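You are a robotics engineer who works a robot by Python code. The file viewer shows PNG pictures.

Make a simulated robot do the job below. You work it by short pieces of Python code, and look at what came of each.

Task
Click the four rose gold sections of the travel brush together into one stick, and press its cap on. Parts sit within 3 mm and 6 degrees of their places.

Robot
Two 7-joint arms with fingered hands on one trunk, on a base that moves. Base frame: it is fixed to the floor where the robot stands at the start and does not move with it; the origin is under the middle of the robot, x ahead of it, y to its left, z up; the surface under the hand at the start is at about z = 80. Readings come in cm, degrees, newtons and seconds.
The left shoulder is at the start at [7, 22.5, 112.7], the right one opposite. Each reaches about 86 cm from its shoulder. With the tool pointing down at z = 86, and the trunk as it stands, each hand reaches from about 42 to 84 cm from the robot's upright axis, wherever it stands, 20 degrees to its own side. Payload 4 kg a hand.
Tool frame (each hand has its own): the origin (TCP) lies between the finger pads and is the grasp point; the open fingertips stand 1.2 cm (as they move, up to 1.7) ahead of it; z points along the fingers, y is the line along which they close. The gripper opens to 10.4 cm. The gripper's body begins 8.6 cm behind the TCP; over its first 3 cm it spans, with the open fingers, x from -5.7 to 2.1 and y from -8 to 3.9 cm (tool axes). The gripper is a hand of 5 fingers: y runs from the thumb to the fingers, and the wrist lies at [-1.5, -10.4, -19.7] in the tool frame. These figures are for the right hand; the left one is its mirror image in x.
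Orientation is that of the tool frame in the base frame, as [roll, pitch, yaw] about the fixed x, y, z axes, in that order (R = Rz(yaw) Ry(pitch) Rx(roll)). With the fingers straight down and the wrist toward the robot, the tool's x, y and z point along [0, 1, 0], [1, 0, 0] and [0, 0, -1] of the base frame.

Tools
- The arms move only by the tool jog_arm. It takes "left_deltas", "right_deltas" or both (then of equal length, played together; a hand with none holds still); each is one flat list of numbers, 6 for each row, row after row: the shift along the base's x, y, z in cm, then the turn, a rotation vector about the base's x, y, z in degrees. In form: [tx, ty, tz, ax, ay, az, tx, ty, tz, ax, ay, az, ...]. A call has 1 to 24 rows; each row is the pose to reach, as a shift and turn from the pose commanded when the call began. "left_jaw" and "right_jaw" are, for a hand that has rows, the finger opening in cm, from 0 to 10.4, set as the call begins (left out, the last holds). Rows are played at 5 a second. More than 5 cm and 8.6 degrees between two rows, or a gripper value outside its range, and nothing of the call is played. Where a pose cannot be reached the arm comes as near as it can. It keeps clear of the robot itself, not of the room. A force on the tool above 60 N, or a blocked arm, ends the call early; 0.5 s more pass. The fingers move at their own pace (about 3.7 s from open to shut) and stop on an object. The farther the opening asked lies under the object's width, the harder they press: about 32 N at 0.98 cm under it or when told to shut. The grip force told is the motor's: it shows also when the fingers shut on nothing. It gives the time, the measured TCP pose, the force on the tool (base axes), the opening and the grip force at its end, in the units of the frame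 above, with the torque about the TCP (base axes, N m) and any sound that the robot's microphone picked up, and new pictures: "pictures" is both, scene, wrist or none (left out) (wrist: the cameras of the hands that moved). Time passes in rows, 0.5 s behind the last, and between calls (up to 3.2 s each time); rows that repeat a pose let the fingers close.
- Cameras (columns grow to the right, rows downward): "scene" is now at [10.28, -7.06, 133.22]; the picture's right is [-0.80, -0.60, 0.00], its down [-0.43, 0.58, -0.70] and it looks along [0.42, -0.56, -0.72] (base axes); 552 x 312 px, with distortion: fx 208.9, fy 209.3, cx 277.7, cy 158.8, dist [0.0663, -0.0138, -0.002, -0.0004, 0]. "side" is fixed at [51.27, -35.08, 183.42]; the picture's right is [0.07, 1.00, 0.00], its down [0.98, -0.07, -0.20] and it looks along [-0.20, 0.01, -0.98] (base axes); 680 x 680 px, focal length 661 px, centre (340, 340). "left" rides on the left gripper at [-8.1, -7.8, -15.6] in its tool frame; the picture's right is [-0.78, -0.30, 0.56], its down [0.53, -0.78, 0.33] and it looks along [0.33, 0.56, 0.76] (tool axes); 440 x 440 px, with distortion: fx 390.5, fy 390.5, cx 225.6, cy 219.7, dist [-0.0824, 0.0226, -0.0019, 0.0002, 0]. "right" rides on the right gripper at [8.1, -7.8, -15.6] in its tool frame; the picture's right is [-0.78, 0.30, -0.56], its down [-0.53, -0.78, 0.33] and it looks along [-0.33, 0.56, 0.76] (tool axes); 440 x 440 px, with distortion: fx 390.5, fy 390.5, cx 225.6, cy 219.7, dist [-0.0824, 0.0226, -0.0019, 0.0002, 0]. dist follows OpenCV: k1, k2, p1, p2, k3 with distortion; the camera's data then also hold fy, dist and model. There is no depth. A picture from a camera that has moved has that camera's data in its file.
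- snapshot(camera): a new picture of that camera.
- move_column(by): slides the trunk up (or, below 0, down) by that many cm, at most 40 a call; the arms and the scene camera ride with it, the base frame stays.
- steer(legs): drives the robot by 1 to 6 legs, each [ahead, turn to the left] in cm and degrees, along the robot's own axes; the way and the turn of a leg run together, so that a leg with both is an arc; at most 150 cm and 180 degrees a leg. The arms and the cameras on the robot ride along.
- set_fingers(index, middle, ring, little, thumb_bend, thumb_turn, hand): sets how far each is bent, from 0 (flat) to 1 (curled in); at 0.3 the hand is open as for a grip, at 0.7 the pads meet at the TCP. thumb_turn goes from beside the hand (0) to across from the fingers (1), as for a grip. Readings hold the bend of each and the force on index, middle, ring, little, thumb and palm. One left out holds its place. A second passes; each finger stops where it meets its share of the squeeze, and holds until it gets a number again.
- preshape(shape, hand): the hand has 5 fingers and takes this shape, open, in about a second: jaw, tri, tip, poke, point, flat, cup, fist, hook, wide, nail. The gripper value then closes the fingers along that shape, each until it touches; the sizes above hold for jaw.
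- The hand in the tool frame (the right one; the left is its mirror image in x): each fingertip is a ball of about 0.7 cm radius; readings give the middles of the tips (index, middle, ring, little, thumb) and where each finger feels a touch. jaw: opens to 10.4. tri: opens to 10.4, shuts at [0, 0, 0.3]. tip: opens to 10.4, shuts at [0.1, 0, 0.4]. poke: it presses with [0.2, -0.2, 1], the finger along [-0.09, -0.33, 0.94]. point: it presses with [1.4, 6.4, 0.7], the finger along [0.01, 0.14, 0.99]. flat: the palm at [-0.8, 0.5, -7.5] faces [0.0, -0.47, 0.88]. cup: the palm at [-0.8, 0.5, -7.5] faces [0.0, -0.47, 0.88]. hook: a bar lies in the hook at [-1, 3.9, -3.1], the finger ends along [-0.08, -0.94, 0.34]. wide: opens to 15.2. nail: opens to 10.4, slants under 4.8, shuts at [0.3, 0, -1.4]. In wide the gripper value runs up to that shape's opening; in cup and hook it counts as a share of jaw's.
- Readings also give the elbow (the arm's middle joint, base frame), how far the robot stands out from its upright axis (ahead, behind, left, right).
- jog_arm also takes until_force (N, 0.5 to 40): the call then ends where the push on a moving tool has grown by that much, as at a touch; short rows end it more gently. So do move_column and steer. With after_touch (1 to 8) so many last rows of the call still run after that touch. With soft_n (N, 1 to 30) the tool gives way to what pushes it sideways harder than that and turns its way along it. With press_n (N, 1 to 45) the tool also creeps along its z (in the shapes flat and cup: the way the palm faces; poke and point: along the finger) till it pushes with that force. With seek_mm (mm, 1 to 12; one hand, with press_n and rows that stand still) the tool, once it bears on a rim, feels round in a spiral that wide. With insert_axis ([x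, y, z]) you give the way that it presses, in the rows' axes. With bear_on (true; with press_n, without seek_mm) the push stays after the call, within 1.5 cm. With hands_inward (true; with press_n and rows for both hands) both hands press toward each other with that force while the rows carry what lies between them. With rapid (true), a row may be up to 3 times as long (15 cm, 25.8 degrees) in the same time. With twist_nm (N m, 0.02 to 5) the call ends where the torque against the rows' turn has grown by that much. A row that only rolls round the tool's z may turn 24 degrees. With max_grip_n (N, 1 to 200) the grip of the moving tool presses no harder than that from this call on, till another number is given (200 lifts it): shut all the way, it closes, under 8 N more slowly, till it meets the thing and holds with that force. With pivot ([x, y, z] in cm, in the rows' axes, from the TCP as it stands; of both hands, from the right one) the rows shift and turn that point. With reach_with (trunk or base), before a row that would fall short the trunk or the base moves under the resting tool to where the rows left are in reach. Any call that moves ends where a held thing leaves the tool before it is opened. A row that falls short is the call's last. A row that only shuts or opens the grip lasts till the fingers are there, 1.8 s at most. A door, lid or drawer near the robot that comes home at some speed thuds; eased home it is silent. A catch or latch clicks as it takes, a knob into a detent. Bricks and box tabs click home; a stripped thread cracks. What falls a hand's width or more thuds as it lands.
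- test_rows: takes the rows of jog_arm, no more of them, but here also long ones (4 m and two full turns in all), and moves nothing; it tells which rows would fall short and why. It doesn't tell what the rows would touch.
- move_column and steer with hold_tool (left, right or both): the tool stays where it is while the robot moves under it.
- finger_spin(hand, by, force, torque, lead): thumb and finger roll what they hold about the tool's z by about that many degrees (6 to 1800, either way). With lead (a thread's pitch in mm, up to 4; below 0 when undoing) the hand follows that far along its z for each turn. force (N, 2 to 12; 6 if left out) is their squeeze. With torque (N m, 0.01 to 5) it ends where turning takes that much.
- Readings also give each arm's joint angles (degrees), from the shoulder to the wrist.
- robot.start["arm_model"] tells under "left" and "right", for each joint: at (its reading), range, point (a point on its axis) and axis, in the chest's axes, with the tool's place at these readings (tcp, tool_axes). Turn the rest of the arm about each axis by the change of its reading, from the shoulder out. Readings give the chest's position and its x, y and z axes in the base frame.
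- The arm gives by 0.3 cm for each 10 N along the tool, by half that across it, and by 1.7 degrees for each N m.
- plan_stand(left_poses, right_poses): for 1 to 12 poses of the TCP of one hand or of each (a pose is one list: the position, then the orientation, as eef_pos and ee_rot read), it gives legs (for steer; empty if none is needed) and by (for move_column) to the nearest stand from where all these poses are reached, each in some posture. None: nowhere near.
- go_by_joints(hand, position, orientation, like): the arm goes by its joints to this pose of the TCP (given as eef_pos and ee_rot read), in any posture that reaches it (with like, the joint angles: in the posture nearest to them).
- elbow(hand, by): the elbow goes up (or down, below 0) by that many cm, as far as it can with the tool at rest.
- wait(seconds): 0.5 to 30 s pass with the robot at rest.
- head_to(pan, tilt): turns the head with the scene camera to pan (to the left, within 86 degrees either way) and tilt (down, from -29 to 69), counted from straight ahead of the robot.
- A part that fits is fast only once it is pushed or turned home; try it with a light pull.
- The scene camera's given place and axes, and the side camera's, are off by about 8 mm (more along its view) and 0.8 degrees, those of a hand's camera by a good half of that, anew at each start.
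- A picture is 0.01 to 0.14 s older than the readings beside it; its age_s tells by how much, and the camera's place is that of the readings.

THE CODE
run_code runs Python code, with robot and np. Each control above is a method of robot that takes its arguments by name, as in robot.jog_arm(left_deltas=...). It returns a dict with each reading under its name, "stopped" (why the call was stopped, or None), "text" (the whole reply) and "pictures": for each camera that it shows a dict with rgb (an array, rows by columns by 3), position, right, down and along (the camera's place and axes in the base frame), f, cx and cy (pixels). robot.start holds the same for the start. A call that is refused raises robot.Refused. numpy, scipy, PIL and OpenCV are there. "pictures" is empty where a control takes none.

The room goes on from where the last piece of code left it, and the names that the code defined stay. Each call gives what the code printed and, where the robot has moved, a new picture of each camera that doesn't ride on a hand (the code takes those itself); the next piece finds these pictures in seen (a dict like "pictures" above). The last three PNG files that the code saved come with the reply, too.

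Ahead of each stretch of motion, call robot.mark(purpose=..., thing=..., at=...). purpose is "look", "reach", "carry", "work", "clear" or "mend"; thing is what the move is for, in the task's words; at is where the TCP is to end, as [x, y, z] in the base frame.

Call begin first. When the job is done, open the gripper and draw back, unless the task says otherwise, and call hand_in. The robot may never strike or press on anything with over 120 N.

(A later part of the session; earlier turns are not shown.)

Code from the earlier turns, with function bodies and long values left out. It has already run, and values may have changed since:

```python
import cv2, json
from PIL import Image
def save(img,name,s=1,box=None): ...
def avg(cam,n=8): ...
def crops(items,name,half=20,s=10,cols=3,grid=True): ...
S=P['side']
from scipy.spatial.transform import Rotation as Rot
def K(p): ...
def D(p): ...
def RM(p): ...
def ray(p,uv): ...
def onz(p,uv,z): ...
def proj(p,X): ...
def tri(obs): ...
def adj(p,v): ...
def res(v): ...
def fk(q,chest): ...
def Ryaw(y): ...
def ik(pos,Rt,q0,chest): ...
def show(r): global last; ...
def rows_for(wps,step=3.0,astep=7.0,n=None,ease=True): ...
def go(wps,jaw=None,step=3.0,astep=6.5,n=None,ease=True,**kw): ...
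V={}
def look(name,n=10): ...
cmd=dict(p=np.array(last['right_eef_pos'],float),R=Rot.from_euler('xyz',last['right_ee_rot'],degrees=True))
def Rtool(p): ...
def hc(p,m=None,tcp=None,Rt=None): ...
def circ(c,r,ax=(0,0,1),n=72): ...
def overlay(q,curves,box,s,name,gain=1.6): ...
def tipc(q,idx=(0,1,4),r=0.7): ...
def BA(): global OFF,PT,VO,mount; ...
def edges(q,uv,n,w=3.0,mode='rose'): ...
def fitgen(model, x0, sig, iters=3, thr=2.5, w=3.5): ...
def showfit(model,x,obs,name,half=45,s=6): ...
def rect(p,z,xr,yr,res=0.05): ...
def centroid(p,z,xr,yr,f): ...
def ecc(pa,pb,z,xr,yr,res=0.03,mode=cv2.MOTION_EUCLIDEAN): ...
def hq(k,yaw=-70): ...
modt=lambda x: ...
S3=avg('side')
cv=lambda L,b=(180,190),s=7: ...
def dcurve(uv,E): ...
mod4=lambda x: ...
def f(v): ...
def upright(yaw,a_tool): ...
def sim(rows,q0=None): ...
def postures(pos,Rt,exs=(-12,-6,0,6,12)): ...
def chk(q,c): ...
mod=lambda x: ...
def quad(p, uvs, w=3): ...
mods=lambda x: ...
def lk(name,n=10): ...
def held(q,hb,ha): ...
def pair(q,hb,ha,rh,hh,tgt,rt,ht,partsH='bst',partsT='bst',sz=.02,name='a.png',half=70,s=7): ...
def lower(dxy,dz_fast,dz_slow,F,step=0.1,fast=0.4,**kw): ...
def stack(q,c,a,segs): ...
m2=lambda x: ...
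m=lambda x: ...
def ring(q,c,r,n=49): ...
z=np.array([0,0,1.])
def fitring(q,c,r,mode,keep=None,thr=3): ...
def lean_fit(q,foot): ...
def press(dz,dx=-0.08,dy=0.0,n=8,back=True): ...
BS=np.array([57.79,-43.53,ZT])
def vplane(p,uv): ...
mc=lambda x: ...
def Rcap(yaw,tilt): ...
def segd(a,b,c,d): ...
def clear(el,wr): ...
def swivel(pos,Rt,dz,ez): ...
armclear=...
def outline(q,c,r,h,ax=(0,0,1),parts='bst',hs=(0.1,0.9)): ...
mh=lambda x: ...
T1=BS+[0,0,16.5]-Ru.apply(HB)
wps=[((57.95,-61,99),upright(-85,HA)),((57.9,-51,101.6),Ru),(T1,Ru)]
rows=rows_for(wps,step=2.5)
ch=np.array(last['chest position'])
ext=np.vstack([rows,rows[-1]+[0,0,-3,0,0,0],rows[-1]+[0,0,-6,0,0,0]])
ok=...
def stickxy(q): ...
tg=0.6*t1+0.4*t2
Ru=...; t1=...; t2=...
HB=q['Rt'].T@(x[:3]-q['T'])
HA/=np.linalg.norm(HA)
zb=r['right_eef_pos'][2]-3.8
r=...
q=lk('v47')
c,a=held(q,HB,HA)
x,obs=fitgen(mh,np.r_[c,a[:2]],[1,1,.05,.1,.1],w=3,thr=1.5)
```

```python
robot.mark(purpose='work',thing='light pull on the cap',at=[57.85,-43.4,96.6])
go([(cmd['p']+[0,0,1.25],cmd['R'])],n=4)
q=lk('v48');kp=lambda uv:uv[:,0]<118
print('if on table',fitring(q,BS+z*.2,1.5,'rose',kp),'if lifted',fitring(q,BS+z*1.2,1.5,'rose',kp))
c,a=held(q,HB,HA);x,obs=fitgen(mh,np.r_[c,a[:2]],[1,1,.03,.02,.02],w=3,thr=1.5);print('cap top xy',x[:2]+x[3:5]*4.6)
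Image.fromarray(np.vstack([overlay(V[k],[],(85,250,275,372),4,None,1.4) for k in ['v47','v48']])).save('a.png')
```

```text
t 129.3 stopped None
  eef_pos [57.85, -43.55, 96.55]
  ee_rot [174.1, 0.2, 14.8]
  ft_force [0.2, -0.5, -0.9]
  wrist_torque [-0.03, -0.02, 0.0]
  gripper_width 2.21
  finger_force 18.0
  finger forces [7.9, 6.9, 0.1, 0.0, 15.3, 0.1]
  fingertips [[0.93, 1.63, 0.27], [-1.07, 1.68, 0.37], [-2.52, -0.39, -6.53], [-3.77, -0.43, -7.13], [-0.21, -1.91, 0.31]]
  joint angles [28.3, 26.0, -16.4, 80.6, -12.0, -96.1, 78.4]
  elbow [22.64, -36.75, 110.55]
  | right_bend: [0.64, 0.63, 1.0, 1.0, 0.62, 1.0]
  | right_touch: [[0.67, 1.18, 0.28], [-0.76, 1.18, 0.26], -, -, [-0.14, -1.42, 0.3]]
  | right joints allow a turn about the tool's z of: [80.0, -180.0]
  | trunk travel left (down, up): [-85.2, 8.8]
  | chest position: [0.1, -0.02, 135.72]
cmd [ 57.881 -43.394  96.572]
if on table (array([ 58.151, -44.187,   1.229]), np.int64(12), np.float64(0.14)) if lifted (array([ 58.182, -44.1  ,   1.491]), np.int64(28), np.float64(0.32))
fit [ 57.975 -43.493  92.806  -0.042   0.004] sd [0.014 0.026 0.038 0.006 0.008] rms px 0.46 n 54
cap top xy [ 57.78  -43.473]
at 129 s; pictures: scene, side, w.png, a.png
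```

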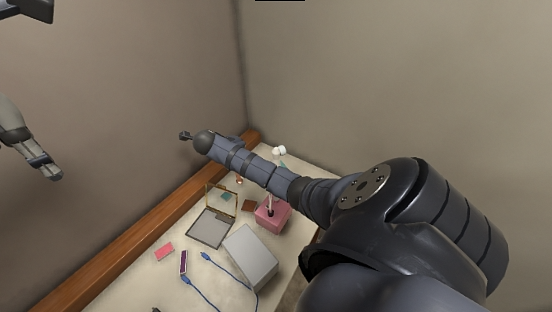

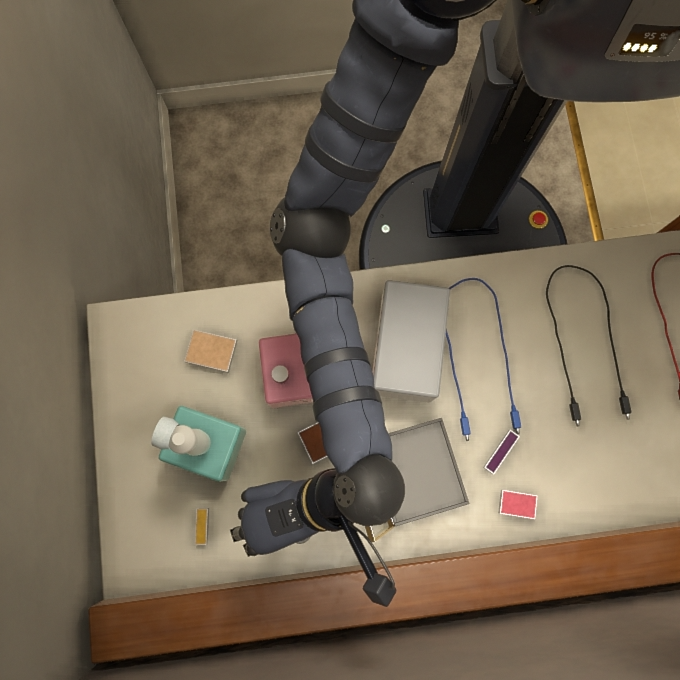

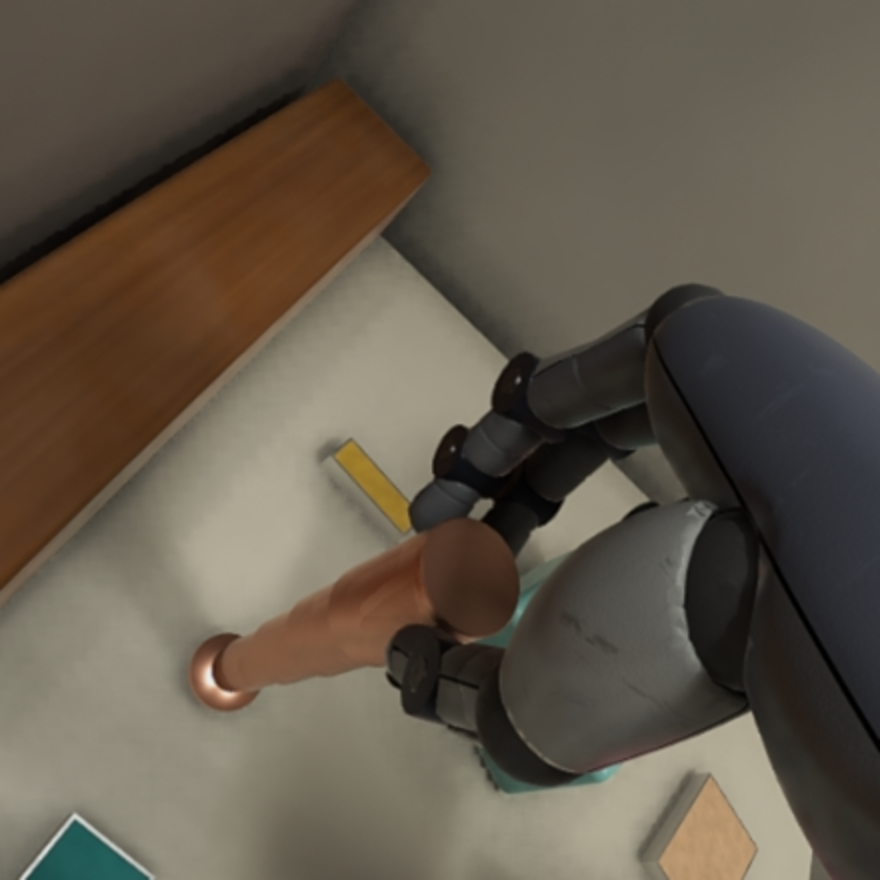

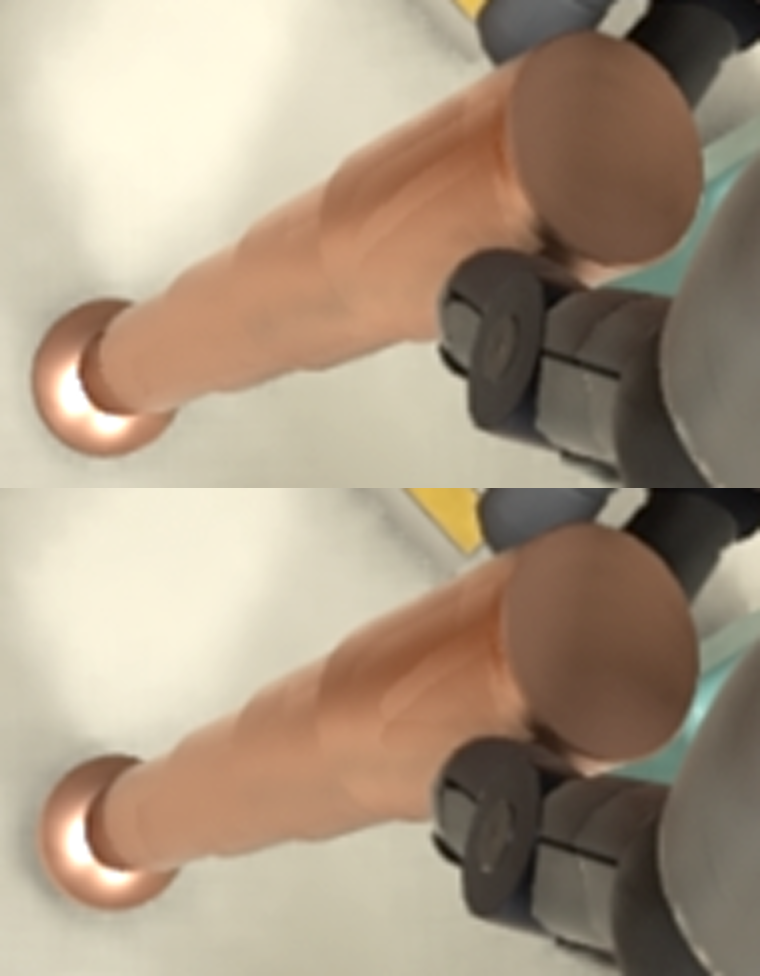

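```python
a=np.array([57.78-58.18,-43.473+44.1,16.2]);a/=np.linalg.norm(a);k=np.cross(a,z)
Rn=Rot.from_rotvec(k/np.linalg.norm(k)*np.arccos(a[2]))*cmd['R']
robot.mark(purpose='carry',thing='stand the finished brush on its foot',at=[57.85,-43.4,95.6])
go([(cmd['p']+[0,0,-0.6],Rn)],n=3)
r=lower((0,0),0,0.9,1.5,step=0.09)
q=lk('v49');c,a=held(q,HB,HA)
vb=fitring(q,BS+z*.2,1.5,'rose',lambda uv:uv[:,0]<proj(q,BS)[0,0]+6)
x,obs=fitgen(mh,np.r_[c,a[:2]],[1,1,.03,.03,.03],w=3,thr=1.5);print('foot',vb,'cap top xy',x[:2]+x[3:5]*4.6)
```

```text
t 130.4 stopped None
  eef_pos [57.73, -43.43, 96.0]
  ee_rot [176.7, 1.3, 14.9]
  ft_force [0.1, 0.2, -1.0]
  wrist_torque [-0.01, -0.01, -0.01]
  gripper_width 2.22
  finger_force 18.2
  finger forces [8.5, 6.7, 0.0, 0.1, 15.6, 0.1]
  fingertips [[0.93, 1.63, 0.27], [-1.07, 1.68, 0.37], [-2.52, -0.39, -6.53], [-3.77, -0.43, -7.13], [0.0, -1.92, 0.32]]
  joint angles [29.1, 25.6, -15.6, 78.7, -10.1, -96.1, 77.0]
  elbow [23.0, -36.33, 110.51]
  | right_bend: [0.64, 0.63, 1.0, 1.0, 0.61, 1.0]
  | right_touch: [[0.66, 1.21, 0.33], [-0.7, 1.28, 0.31], -, -, [-0.02, -1.38, 0.24]]
  | right joints allow a turn about the tool's z of: [70.0, -170.0]
  | trunk travel left (down, up): [-85.2, 8.8]
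  | chest position: [0.09, -0.01, 135.72]
cmd [ 57.881 -43.394  95.972]
t 132.5 stopped stopped in row 8 (right hand): the force on the tool changed by as much as was asked; the commanded pose now lies on the row's line, as far along as the tool got
  eef_pos [57.82, -43.55, 95.64]
  ee_rot [176.6, 1.2, 14.8]
  ft_force [0.4, 0.7, 0.1]
  wrist_torque [-0.01, -0.01, -0.02]
  gripper_width 2.16
  finger_force 17.6
  finger forces [8.8, 8.8, 0.0, 0.0, 16.3, 0.0]
  fingertips [[0.93, 1.63, 0.27], [-0.88, 1.65, 0.3], [-2.52, -0.39, -6.53], [-3.77, -0.43, -7.13], [0.0, -1.92, 0.32]]
  joint angles [29.0, 25.4, -15.6, 78.0, -10.3, -95.4, 77.3]
  elbow [23.24, -36.43, 110.57]
  | right_bend: [0.64, 0.63, 1.0, 1.0, 0.61, 1.0]
  | right_touch: [[0.69, 1.15, 0.35], [-0.55, 1.29, 0.32], -, -, [0.02, -1.37, 0.34]]
  | right joints allow a turn about the tool's z of: [70.0, -160.0]
  | trunk travel left (down, up): [-85.2, 8.8]
  | chest position: [0.07, 0.0, 135.72]
  | stopped in row 8 (right hand): the force on the tool changed by as much as was asked; the commanded pose now lies on the row's line, as far along as the tool got
fit [ 57.918 -43.358  91.865  -0.015  -0.026] sd [0.012 0.019 0.033 0.005 0.007] rms px 0.41 n 55
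foot (array([ 57.859, -43.542,   1.496]), np.int64(28), np.float64(0.16)) cap top xy [ 57.85  -43.478]
at 133 s; pictures: scene, side, w.png
```

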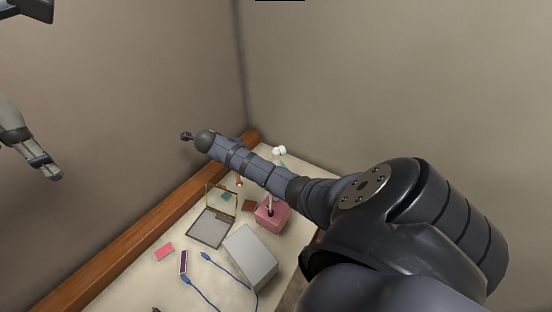

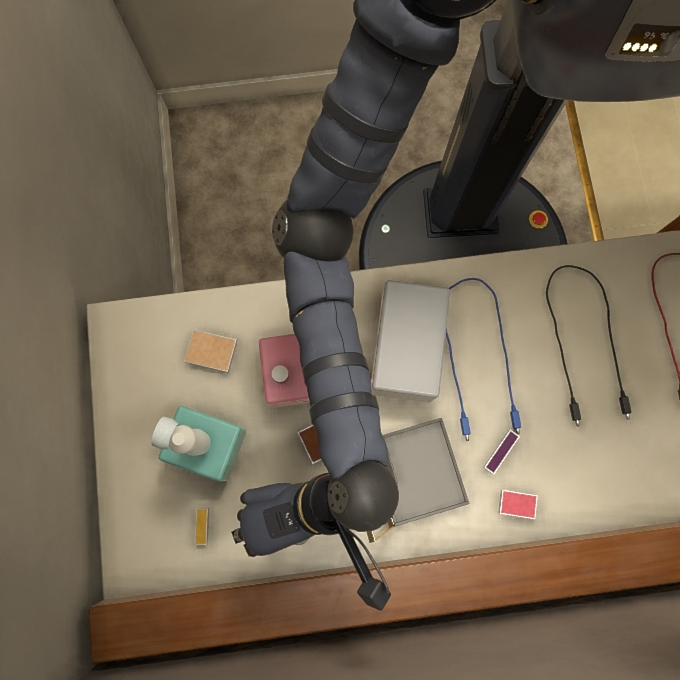

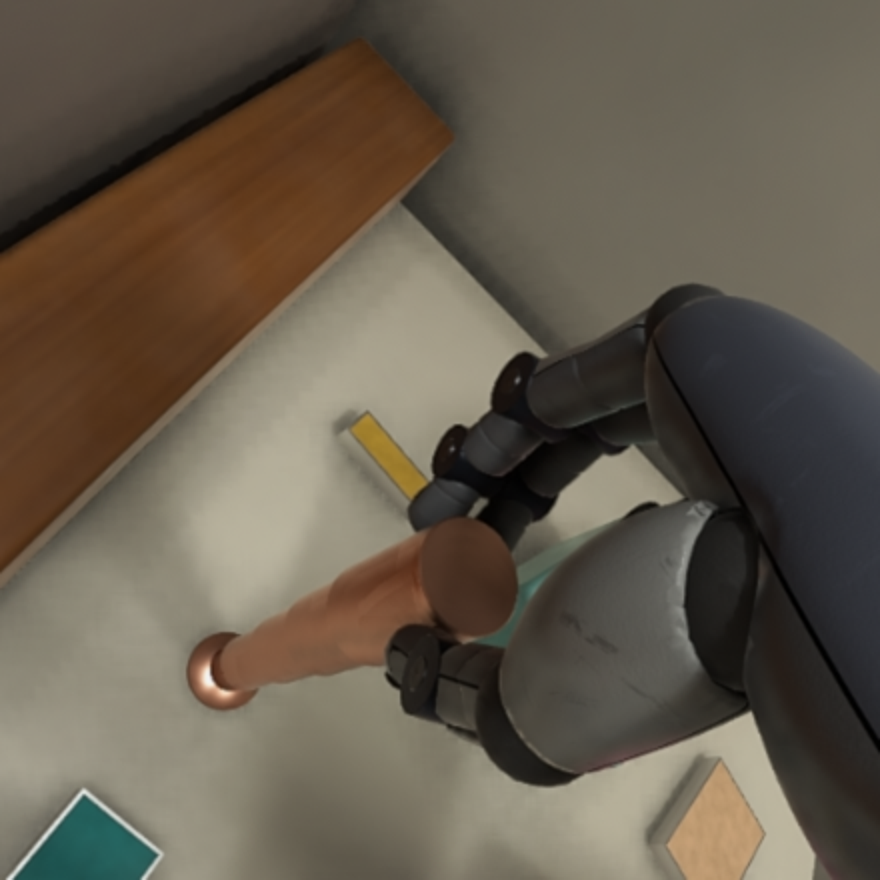

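```python
cmd['p']=np.array([57.83,-43.48,95.63])
wps=[((57.83,-43.48,100.5),cmd['R']),((55,-44.5,106),-65),((46,-46,110),-50)]
t_=robot.test_rows(right_deltas=list(map(float,rows_for(wps,step=2.2).ravel())))['text'];print(t_)
if t_.startswith('every'):
    robot.mark(purpose='clear',thing='finished travel brush',at=[46,-46,110])
    r=robot.jog_arm(right_deltas=[0.]*6*4,right_jaw=5.5);print(r['right_gripper_width'])
    go(wps,step=2.2,jaw=9.0)
    q=lk('v50');Sf=avg('side');Cf=avg('scene')
    Sa=adj(Sf,np.r_[VO['S']['position']-S['position'],np.degrees(Rot.from_matrix(RM(VO['S']).T@RM(S)).as_rotvec())])
    Image.fromarray(np.hstack([cv2.resize(p['rgb'][270:600,70:560],None,fx=1.5,fy=1.5,interpolation=cv2.INTER_CUBIC) for p in (S3,Sf)])).save('a.png')
    B=np.array([57.82,-43.55,80.]);u,v=proj(q,B+z*8)[0].astype(int);u=int(np.clip(u,60,380));v=int(np.clip(v,60,380))
    uc,vc=proj(Cf,B+z*8)[0].astype(int)
    Image.fromarray(np.hstack([overlay(q,[circ(B+z*.2,1.5,n=24),circ(B+z*16.37,1.415,n=24)],(u-60,v-60,u+60,v+60),6,None,1.3),overlay(Cf,[],(uc-30,vc-30,uc+30,vc+30),12,None,1.1)])).save('b.png')
```

```text
every row is in reach
right fingertips at the last pose, as now bent (base frame): [[47.7, -46.6, 109.6], [46.4, -47.8, 109.6], [43.8, -47.2, 116.4], [42.8, -47.9, 117.0], [44.7, -44.5, 109.6]]
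5.47
t 137.6 stopped None
  eef_pos [45.97, -45.91, 110.01]
  ee_rot [179.8, 0.4, 39.9]
  ft_force [0.2, 0.9, 0.0]
  wrist_torque [0.0, -0.02, -0.01]
  gripper_width 8.96
  finger_force 0.0
  finger forces [0.1, 0.0, 0.0, 0.0, 0.0, 0.1]
  fingertips [[0.85, 5.2, 0.4], [-0.86, 5.19, 0.32], [-2.54, -0.72, -5.49], [-3.71, -0.81, -6.24], [0.06, -5.24, 0.25]]
  joint angles [9.8, 42.7, 8.1, 119.7, 16.1, -106.6, 51.1]
  elbow [13.23, -45.26, 112.76]
  | right_bend: [0.35, 0.36, 0.95, 0.96, 0.36, 0.98]
  | right joints allow a turn about the tool's z of: [90.0, -240.0]
  | trunk travel left (down, up): [-85.2, 8.8]
  | chest position: [0.07, -0.16, 135.83]
cmd [ 46. -46. 110.]
at 138 s; pictures: scene, side, w.png, a.png, b.png
```

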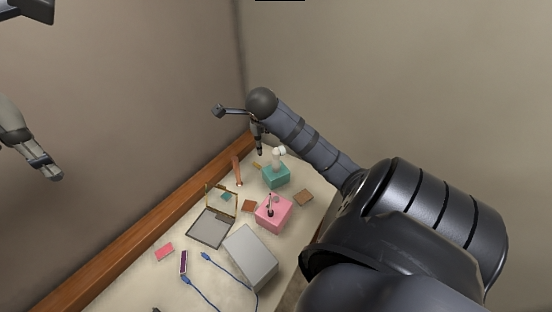

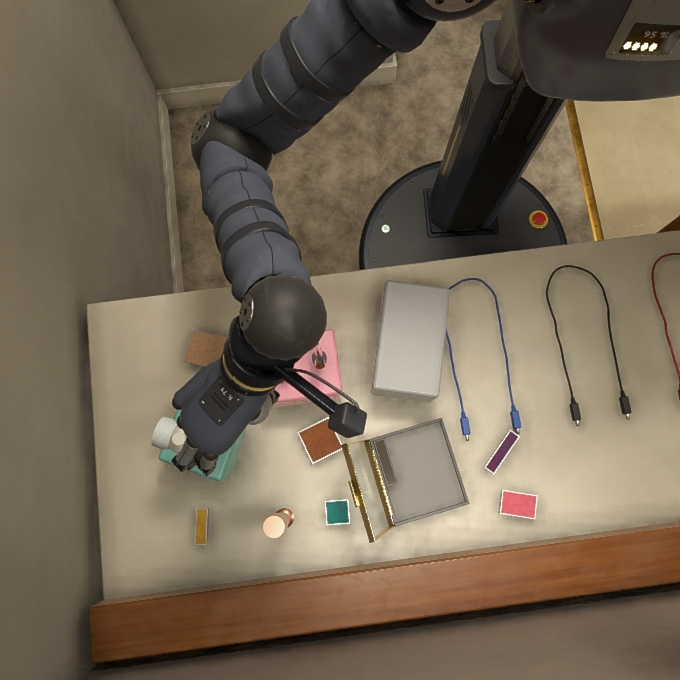

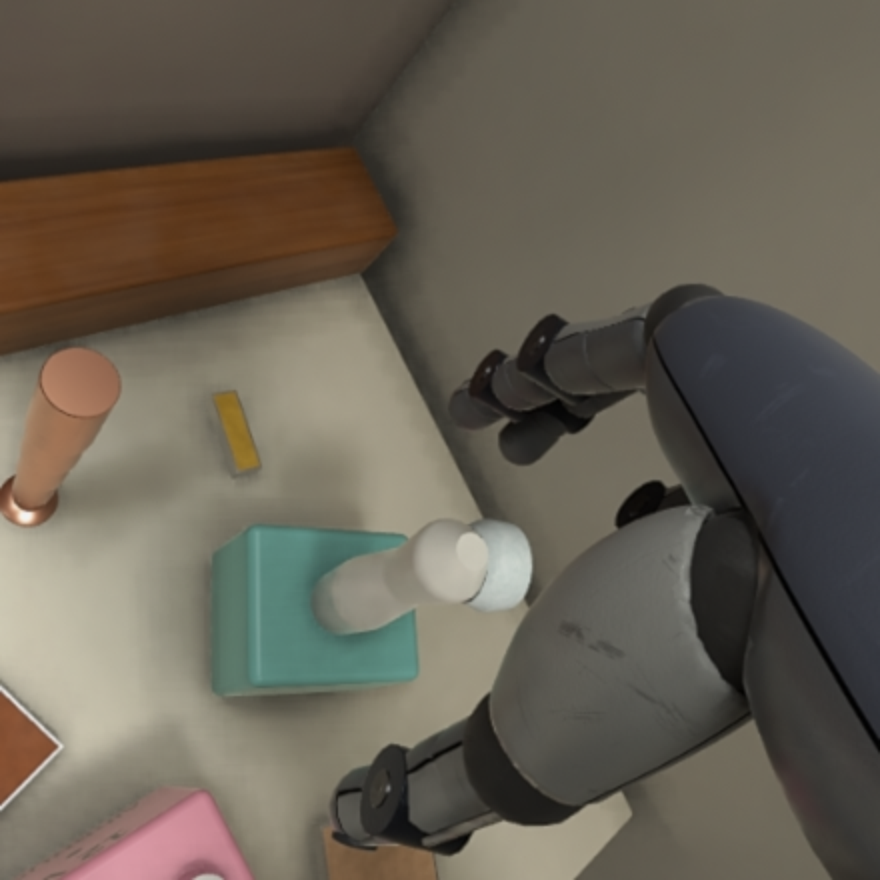

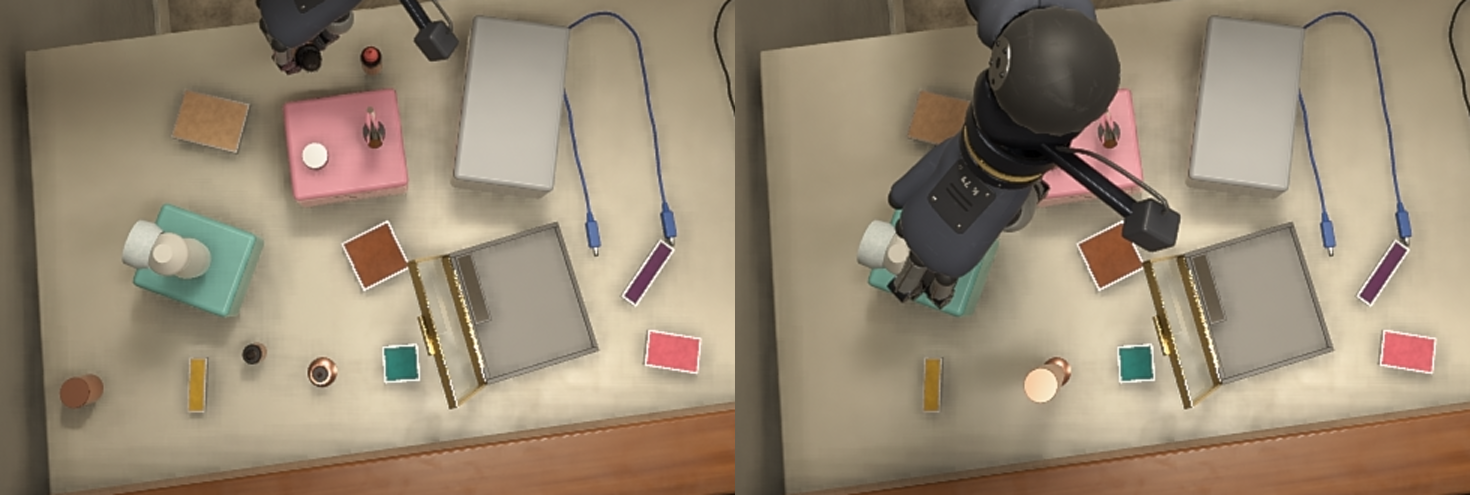

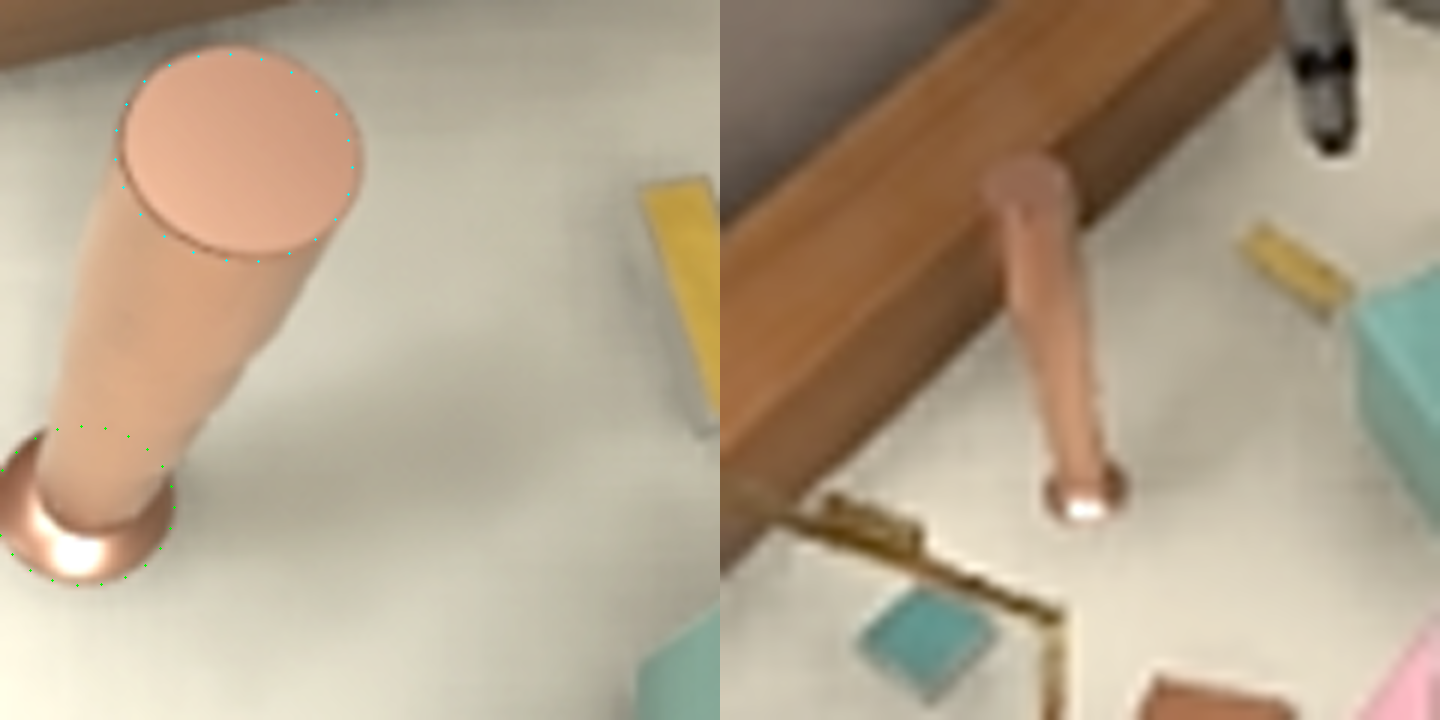

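Request:
hand_in()

```text
Handed in.
```

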